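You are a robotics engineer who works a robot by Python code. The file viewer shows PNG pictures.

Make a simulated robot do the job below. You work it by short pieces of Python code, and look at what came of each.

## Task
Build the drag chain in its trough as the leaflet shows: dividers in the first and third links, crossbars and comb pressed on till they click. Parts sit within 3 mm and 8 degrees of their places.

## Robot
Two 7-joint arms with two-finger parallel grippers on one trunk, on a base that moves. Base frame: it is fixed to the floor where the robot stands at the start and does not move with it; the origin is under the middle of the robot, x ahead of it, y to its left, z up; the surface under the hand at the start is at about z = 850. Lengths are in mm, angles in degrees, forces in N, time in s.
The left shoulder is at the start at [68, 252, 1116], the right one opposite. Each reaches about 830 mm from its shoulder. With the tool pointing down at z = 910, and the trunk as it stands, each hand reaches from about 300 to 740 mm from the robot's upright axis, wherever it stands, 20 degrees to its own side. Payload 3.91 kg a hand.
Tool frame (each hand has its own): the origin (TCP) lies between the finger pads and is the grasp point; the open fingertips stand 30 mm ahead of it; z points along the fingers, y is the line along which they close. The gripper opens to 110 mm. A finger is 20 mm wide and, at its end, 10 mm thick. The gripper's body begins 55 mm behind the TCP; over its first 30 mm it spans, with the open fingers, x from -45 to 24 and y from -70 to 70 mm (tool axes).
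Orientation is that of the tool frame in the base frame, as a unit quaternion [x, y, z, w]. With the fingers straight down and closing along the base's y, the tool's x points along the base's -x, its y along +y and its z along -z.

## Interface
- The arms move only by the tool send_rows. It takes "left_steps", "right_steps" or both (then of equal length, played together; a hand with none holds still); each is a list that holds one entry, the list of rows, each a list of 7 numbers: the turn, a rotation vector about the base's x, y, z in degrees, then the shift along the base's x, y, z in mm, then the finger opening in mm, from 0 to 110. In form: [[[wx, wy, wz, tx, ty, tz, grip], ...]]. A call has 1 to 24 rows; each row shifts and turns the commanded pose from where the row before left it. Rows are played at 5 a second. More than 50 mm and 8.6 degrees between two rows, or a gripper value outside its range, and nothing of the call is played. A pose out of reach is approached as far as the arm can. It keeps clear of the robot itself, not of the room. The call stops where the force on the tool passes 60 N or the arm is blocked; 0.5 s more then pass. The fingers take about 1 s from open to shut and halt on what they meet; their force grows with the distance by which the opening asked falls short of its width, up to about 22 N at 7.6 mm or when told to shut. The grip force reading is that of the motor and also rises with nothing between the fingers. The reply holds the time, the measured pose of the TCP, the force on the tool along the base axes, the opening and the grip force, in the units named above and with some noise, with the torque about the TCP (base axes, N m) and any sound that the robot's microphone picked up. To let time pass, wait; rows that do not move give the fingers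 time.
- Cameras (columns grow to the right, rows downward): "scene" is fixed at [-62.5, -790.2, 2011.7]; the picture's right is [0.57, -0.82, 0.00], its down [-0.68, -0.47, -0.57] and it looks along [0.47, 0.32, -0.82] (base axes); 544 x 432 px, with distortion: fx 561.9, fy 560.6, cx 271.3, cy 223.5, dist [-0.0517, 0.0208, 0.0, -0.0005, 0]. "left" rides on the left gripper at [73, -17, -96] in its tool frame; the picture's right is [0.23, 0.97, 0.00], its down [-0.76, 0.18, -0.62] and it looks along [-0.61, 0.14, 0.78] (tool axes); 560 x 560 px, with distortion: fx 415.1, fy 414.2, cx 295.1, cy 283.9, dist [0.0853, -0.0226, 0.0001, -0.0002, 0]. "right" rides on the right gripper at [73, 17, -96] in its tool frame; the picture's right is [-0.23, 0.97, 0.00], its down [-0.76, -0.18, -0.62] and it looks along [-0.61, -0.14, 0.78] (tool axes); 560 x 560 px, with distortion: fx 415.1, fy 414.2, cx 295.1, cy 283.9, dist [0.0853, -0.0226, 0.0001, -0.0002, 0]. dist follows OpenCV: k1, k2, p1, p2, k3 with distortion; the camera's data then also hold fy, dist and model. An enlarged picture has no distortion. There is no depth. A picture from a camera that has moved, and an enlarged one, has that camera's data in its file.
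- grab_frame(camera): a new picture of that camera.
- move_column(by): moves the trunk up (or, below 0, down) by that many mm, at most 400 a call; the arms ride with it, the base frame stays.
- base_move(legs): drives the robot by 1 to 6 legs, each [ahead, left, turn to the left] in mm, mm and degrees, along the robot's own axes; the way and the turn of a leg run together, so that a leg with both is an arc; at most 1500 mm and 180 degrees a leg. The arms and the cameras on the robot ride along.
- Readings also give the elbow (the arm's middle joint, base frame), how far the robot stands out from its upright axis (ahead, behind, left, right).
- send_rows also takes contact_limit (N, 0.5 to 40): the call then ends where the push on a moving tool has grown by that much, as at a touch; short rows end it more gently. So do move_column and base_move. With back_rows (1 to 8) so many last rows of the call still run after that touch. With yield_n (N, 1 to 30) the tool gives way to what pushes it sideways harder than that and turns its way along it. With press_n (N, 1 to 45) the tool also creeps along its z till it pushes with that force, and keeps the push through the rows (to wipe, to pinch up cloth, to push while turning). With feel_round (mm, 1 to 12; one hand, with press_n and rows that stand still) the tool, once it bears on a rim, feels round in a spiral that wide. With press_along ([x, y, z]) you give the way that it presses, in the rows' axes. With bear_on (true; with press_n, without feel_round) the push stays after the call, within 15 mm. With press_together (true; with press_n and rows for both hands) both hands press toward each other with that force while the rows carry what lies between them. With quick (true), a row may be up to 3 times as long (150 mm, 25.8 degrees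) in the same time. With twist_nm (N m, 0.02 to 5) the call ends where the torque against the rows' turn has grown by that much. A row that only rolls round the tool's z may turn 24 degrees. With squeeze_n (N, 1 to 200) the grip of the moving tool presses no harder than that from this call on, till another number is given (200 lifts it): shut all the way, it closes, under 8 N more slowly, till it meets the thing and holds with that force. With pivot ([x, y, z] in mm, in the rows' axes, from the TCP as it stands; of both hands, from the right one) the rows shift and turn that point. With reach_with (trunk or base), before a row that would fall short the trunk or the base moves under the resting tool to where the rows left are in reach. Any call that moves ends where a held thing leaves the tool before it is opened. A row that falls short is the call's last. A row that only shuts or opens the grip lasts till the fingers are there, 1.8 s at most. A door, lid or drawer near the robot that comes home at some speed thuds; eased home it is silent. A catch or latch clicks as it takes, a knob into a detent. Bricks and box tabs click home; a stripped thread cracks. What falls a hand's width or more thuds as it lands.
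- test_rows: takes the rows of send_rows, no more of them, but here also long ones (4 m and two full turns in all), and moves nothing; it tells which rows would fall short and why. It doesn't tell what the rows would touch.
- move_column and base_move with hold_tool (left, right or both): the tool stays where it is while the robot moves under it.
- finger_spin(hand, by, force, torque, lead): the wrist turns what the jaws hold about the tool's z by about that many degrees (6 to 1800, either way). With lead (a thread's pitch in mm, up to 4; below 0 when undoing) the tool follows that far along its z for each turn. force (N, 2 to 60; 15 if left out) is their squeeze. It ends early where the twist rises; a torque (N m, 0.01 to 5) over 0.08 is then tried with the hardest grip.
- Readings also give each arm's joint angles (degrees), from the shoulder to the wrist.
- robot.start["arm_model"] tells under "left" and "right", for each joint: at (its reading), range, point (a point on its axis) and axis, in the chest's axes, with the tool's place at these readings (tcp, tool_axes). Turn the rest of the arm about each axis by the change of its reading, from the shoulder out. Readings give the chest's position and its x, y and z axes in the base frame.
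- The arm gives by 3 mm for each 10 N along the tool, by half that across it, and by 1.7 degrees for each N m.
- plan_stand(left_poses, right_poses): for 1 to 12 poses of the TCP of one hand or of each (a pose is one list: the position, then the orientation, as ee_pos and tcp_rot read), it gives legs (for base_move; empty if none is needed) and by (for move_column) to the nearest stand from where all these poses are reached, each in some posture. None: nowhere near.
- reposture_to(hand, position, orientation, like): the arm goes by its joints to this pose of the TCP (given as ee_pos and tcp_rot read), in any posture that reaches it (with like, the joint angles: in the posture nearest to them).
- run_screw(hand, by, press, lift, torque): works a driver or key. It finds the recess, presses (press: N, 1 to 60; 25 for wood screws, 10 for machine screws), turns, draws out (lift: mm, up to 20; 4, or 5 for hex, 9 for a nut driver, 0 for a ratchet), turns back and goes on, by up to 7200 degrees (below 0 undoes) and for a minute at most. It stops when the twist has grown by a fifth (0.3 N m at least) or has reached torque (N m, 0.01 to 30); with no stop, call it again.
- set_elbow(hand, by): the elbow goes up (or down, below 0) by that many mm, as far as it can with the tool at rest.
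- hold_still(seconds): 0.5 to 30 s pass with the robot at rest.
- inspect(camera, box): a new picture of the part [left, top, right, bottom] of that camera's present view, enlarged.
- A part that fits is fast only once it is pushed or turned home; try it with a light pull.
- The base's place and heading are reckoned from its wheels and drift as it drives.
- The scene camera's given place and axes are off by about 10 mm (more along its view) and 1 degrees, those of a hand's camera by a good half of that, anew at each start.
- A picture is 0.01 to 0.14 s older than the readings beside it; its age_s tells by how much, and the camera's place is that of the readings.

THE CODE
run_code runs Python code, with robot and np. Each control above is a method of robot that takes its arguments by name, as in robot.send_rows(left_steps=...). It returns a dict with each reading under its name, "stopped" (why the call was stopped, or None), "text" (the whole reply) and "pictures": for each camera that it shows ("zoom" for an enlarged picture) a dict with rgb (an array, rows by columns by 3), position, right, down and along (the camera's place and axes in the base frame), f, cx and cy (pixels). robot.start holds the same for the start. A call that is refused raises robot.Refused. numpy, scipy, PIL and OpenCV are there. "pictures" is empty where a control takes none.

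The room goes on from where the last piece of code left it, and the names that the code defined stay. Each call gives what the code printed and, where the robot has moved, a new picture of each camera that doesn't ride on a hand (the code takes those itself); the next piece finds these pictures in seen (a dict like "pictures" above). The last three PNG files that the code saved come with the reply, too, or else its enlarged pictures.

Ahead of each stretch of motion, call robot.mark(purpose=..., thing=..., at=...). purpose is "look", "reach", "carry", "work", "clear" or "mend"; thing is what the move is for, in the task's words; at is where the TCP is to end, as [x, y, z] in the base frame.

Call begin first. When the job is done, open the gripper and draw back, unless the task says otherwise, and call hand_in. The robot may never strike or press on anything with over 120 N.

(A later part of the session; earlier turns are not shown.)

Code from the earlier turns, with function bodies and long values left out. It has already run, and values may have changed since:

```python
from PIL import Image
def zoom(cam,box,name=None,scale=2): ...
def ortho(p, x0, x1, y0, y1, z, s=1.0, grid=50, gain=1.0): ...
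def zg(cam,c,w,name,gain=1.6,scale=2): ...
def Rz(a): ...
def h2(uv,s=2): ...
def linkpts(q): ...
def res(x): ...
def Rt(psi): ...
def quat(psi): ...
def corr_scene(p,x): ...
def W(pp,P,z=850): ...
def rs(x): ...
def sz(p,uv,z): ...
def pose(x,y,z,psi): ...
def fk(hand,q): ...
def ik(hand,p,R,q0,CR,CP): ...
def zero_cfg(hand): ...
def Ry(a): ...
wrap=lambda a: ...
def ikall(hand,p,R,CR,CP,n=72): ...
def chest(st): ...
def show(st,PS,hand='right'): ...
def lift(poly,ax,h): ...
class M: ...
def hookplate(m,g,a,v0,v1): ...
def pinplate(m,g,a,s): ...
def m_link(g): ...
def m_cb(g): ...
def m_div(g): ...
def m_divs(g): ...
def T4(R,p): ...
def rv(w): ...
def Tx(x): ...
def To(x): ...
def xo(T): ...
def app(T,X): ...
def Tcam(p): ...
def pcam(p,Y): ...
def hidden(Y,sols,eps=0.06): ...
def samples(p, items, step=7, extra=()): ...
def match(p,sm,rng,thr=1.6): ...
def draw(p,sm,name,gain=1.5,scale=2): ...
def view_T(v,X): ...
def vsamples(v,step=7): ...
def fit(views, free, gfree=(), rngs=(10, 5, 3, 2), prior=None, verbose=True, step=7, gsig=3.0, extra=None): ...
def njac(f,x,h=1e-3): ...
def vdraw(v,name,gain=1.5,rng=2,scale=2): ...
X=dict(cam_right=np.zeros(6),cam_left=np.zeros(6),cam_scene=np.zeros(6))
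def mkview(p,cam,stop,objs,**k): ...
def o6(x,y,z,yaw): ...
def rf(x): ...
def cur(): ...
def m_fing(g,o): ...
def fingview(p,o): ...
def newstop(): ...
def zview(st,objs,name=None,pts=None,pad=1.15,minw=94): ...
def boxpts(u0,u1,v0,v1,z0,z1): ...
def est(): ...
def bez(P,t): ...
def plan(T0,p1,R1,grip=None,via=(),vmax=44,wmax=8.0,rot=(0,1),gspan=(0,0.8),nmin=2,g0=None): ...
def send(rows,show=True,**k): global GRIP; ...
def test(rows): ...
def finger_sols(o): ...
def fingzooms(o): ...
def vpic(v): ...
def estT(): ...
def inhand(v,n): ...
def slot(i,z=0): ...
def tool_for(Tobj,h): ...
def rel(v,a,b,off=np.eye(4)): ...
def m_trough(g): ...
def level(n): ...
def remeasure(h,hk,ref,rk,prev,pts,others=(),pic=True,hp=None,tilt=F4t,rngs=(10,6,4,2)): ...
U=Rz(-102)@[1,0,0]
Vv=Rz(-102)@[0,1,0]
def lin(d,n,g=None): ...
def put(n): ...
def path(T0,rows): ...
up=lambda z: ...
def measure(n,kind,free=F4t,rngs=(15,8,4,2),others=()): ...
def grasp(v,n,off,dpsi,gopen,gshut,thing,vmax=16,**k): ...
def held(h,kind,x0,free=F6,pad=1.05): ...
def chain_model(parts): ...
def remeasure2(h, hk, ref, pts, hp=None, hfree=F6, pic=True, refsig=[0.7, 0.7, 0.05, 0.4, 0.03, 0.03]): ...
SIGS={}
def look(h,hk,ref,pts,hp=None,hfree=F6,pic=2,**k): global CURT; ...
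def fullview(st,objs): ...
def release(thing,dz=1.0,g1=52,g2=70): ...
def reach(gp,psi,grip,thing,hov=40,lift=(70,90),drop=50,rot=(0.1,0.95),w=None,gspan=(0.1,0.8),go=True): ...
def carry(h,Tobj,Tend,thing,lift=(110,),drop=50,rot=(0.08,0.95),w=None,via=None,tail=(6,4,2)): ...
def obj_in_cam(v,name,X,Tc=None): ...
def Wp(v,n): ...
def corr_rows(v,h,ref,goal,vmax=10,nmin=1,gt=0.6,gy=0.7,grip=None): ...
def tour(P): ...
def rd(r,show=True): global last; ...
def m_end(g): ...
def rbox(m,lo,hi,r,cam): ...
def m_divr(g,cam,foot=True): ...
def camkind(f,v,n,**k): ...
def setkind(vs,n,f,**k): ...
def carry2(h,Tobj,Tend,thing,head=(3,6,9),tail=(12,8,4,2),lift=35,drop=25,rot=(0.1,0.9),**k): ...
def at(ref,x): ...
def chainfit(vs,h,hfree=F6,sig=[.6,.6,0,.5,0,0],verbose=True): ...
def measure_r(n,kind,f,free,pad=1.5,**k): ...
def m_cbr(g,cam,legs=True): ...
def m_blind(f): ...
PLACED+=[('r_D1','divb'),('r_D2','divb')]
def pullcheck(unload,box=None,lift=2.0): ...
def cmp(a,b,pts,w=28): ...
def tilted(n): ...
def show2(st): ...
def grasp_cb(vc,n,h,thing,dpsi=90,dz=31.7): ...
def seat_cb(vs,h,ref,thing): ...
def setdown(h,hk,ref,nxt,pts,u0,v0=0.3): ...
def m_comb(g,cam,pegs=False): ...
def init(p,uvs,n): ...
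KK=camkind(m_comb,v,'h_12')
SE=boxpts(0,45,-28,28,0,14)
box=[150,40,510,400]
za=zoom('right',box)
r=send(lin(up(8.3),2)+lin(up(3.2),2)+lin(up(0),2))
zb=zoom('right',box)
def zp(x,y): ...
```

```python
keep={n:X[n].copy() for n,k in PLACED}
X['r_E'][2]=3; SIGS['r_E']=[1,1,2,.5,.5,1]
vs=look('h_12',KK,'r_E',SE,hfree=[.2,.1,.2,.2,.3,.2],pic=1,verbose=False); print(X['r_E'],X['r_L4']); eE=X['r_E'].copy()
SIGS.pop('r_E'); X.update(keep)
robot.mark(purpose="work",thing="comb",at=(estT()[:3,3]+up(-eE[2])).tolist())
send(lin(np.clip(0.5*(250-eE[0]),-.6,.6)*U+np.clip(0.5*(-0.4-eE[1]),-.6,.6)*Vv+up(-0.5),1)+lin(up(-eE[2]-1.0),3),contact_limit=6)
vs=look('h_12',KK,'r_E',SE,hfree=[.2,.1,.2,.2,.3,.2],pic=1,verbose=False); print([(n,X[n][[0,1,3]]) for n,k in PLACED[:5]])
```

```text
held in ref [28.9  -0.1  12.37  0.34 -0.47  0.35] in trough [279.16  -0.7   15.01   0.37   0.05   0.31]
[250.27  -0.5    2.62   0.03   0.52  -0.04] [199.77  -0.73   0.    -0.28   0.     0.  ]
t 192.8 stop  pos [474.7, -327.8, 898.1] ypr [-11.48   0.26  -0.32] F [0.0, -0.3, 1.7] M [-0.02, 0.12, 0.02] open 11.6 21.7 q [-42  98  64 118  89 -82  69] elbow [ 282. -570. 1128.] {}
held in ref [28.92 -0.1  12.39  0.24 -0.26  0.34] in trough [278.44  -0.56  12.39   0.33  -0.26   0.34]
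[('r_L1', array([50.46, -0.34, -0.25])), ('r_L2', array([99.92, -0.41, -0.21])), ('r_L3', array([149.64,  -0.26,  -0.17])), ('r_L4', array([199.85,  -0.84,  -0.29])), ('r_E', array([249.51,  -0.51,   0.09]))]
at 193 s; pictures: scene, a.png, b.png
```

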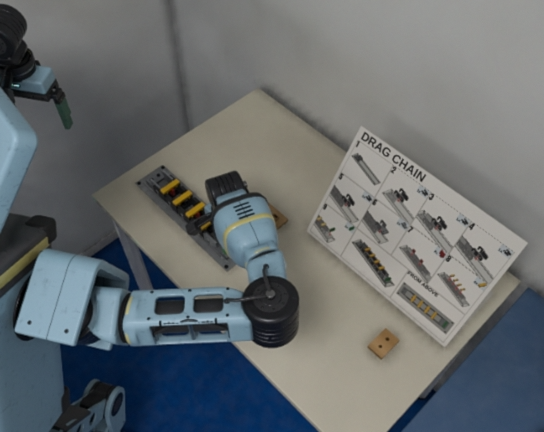

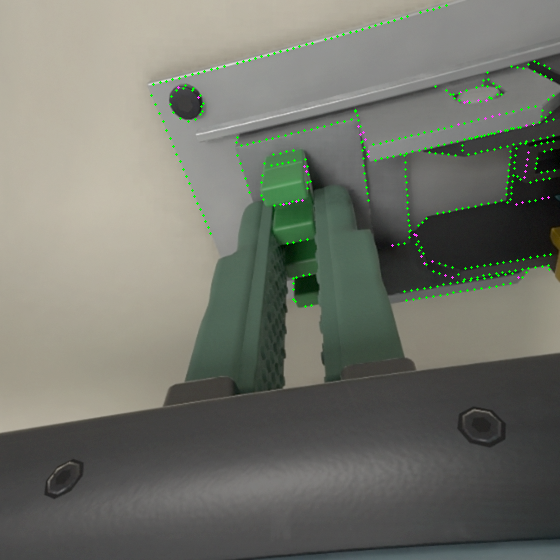

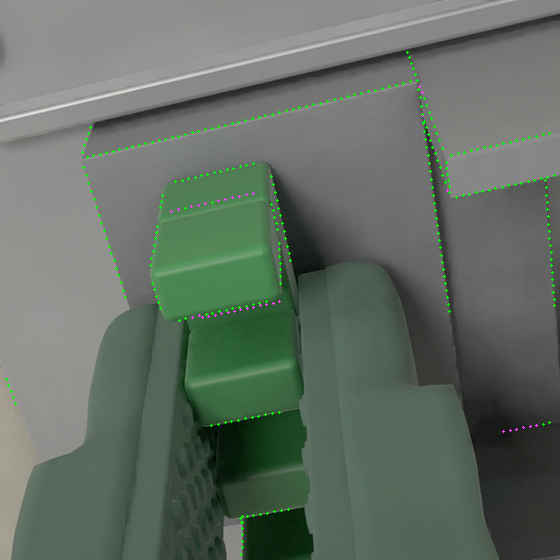

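```python
X['r_K']=rel(vs[0],'h_12',CURT)
T0=estT(); pe=np.array([450,-520,1010.])
rows=[[0,0,0,0,0,0.6,13],[0,0,0,0,0,0,28]]
rows2=plan(T0,pe,T0[:3,:3],70,via=[T0[:3,3]+up(80),T0[:3,3]+up(110)],g0=28,gspan=(0.15,0.9)); path(T0,rows2)
r=test(rows+rows2); assert 'every row' in r['text']
robot.mark(purpose="clear",thing="comb",at=pe.tolist())
send(rows); assert last['right_opening']>22
send(rows2)
zF=zg('scene',(197,218),135,'a.png',1.8)
zg('scene',(400,285),130,'b.png',1.5)
zg('scene',(226,243),60,'c.png',1.8);
```

```text
[[475, -328, 915, -12, 28], [475, -331, 947, -12, 30], [472, -351, 983, -12, 39], [467, -389, 999, -12, 48], [462, -430, 1006, -12, 56], [456, -472, 1009, -12, 65], [452, -504, 1010, -12, 70], [450, -520, 1010, -12, 70]]
10 every row is in reach
t 193.4 stop  pos [474.6, -327.7, 897.7] ypr [-11.36   0.13  -0.1 ] F [0.3, 0.1, -1.0] M [-0.03, 0.0, 0.0] open 28.0 0.1 q [-42  98  64 118  89 -82  69] elbow [ 285. -569. 1126.] {}
t 195.4 stop  pos [447.6, -521.9, 1010.2] ypr [-11.25   0.15  -0.33] F [-0.6, 0.5, -0.3] M [-0.01, 0.01, 0.0] open 70.4 0.0 q [ -30   76   80  108   89 -112   37] elbow [ 176. -619. 1080.] {}
at 195 s; pictures: scene, a.png, b.png, c.png
```

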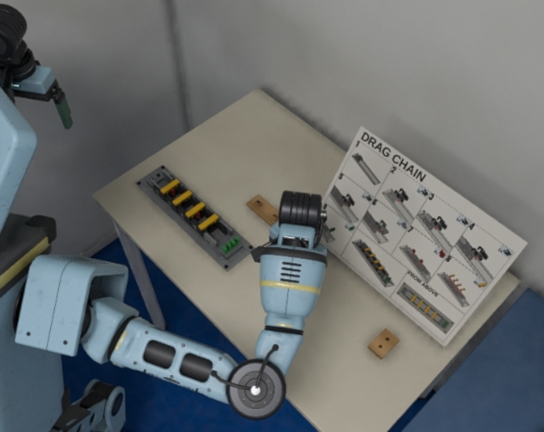

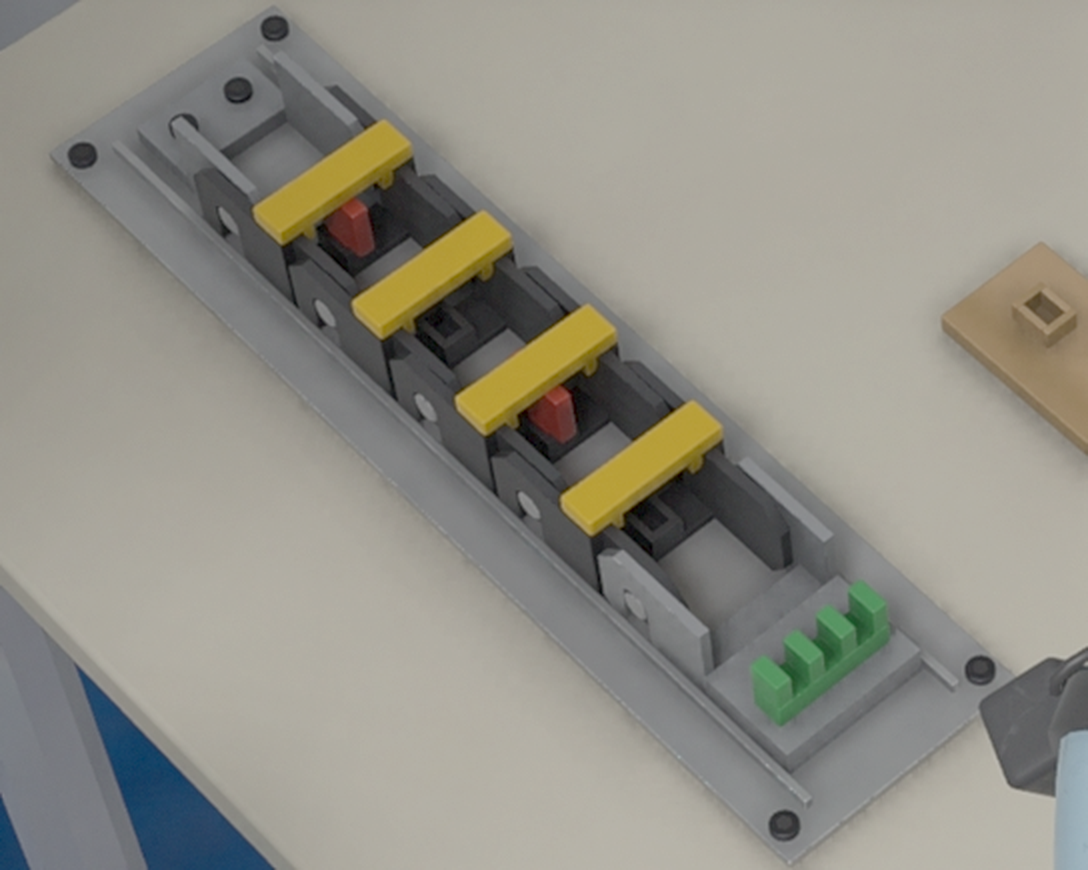

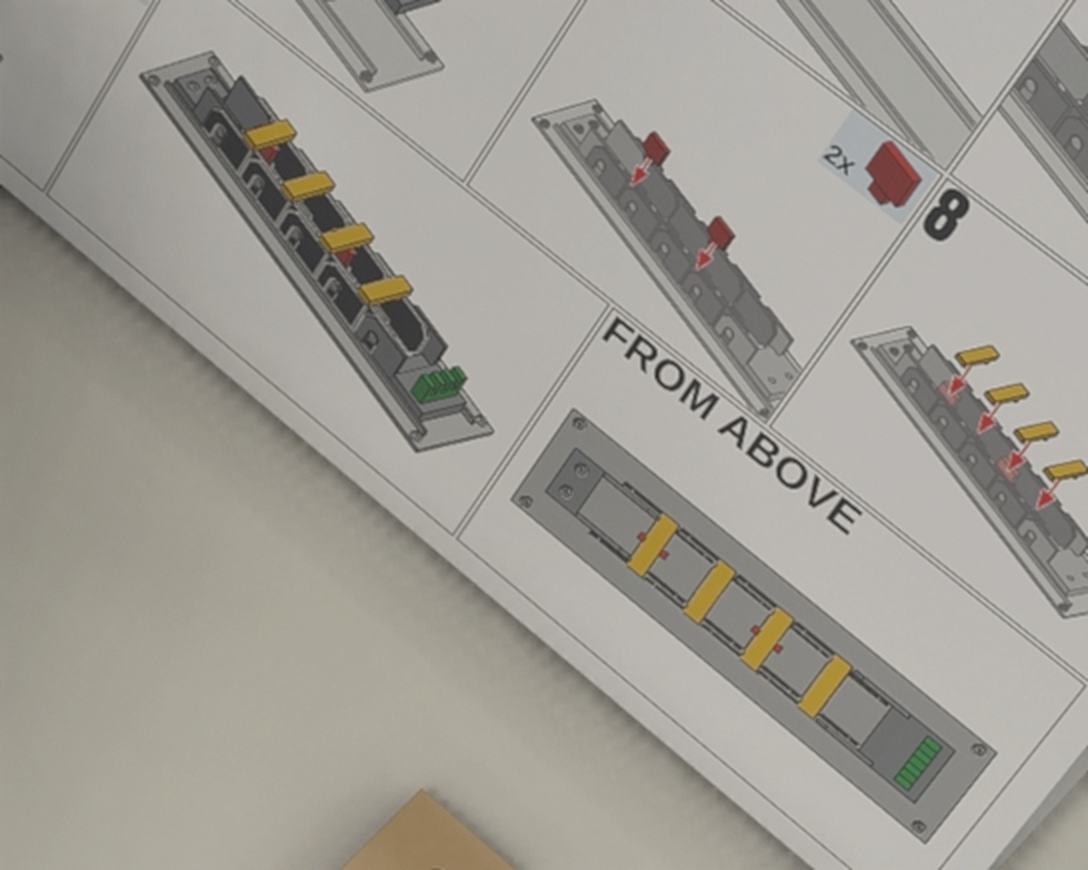

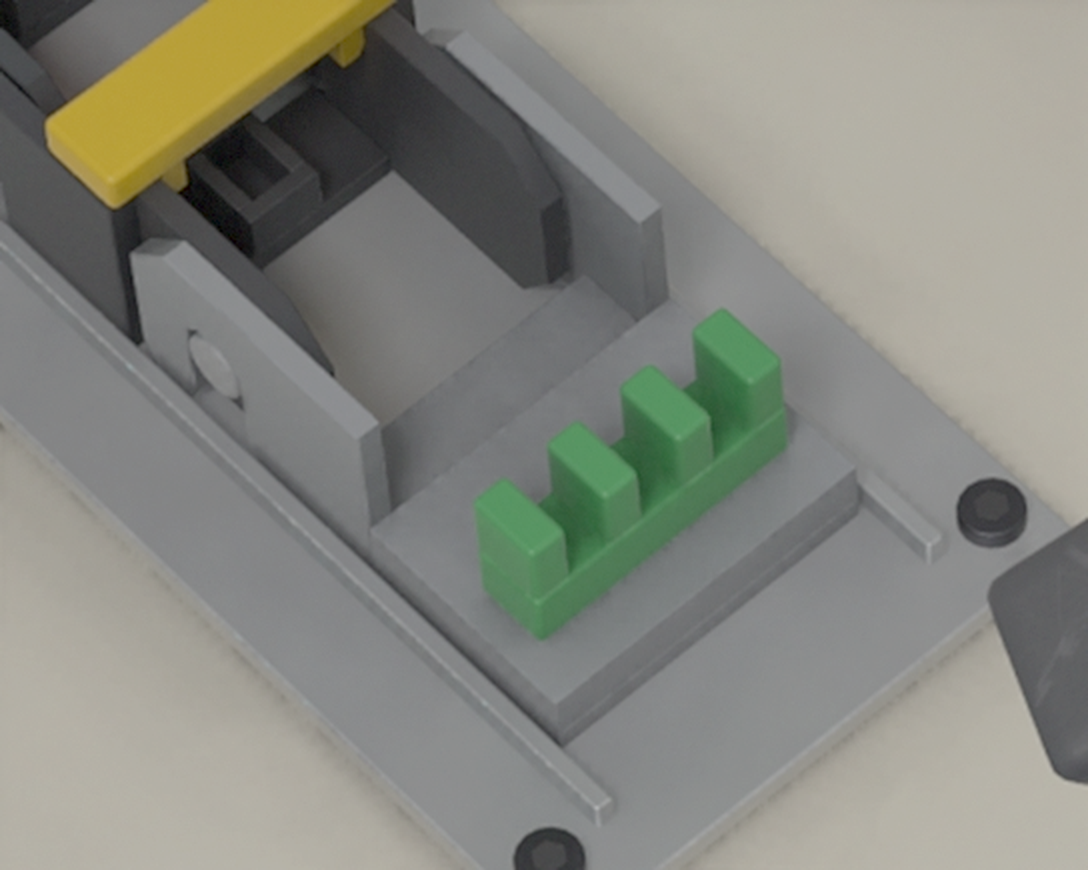

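```python
X['sc_f']=np.zeros(6); X['Tsc_f']=X['T'].copy()
keep={n:X[n].copy() for n,k in PLACED}; keep['r_K']=X['r_K'].copy()
ob=[('Tsc_f','trough')]+list(PLACED)+[('r_K','cb')]
vF=mkview(zF,'scene','sc_f',ob,T='Tsc_f'); setkind([vF],'r_K',m_comb)
for i in range(1,5): setkind([vF],'r_X%d'%i,m_cbr)
fit([vF],{'Tsc_f':[5,5,1,.5,0,0]},rngs=(8,5,3),step=3,verbose=False)
fit([vF],{'Tsc_f':[3,3,3,.5,.3,.3],**{n:[2,2,0,2,0,0] for n in keep}},rngs=(3,2,2),step=2.5)
vdraw(vF,'a.png',1.7)
im=np.hstack([robot.start['pictures']['scene']['rgb'],robot.grab_frame(camera='scene')['pictures']['scene']['rgb']]).astype(np.uint8)
Image.fromarray(im).resize((1632,648),Image.LANCZOS).save('b.png')
```

```text
views [(2492, 0.15)]
Tsc_f [ 533.94  -54.62  853.89 -102.23    0.02   -0.12] sd [0.53 0.61 1.   0.06 0.13 0.11]
r_L1 [50.   -0.41  0.    0.09  0.    0.  ] sd [0.32 0.16 0.35]
r_L2 [99.76 -0.58  0.    0.18  0.    0.  ] sd [0.27 0.16 0.34]
r_L3 [149.66  -0.33   0.    -0.02   0.     0.  ] sd [0.29 0.16 0.33]
r_L4 [199.47  -0.55   0.     0.24   0.     0.  ] sd [0.26 0.17 0.28]
r_E [249.24  -0.05   0.     0.04   0.     0.  ] sd [0.21 0.18 0.23]
r_D1 [50.48 -0.29 12.6  -0.19  0.    0.  ] sd [2. 2. 2.]
r_D2 [150.91   0.32  12.6    0.02   0.     0.  ] sd [2. 2. 2.]
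r_X1 [49.76 -0.38 33.9   0.19 -0.19  0.08] sd [0.25 0.3  0.64]
r_X2 [ 99.73  -0.63  34.27 180.12  -0.08  -0.23] sd [0.24 0.29 0.62]
r_X3 [149.49  -0.28  33.89  -0.15  -0.1   -0.19] sd [0.24 0.28 0.6 ]
r_X4 [199.24  -0.46  33.85   0.24  -0.16  -0.16] sd [0.24 0.28 0.57]
r_K [278.27  -0.08  12.39   0.47  -0.26   0.34] sd [0.25 0.24 0.71]
at 195 s; pictures: a.png, b.png
```

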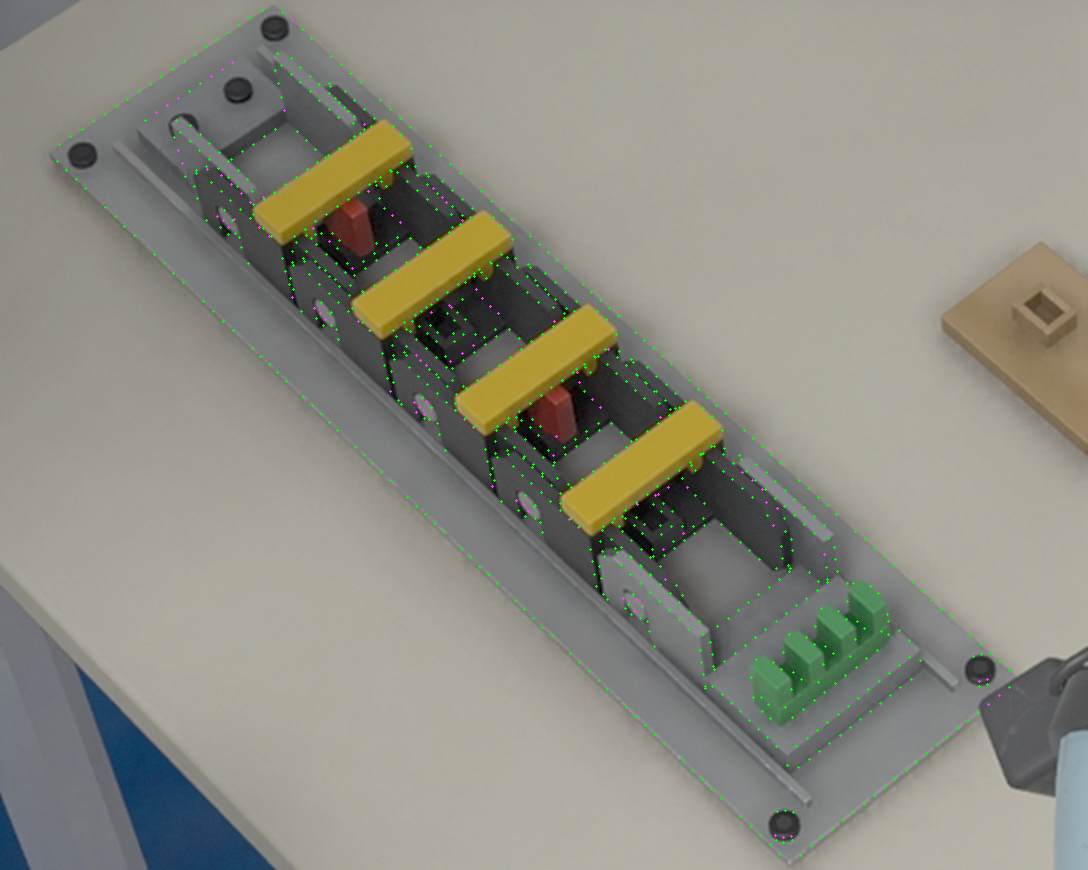

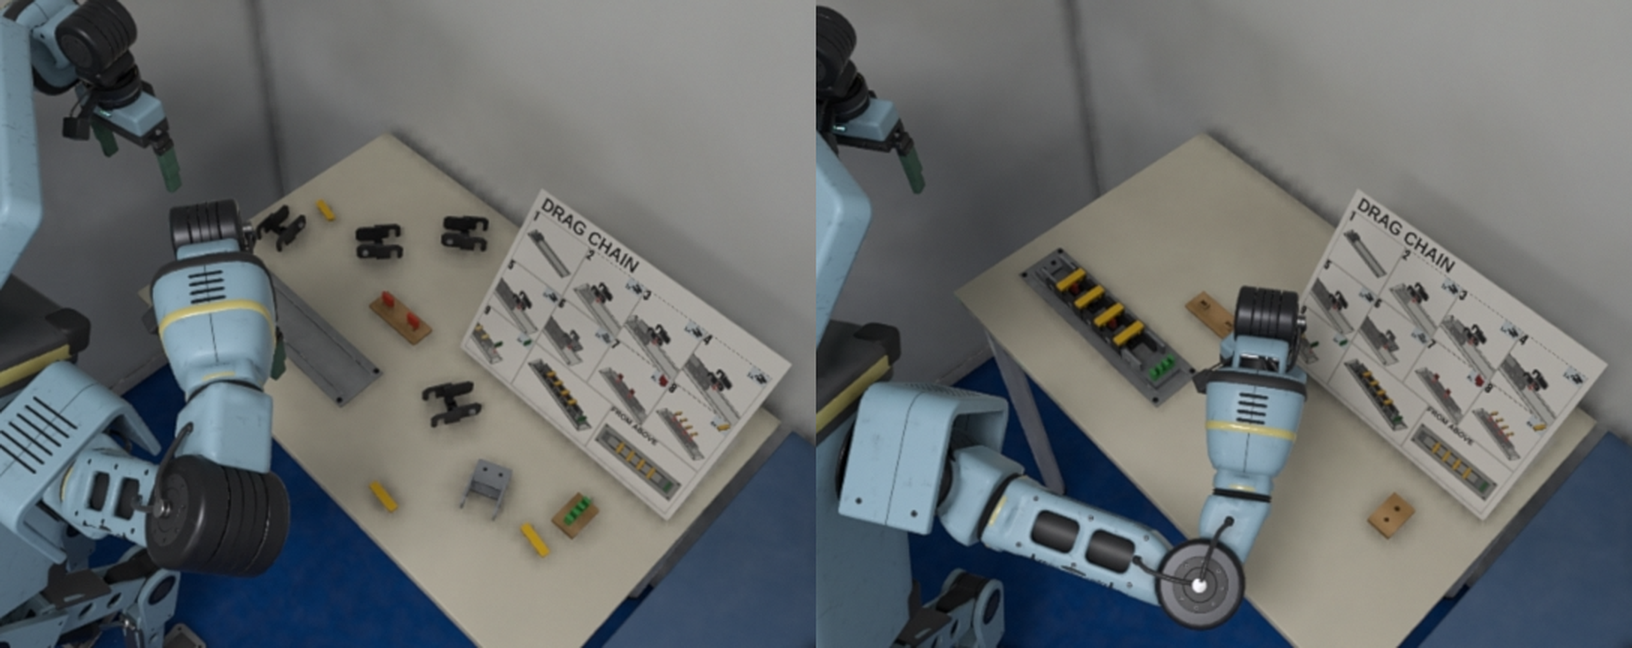

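Request:
hand_in()

```text
Handed in.
```

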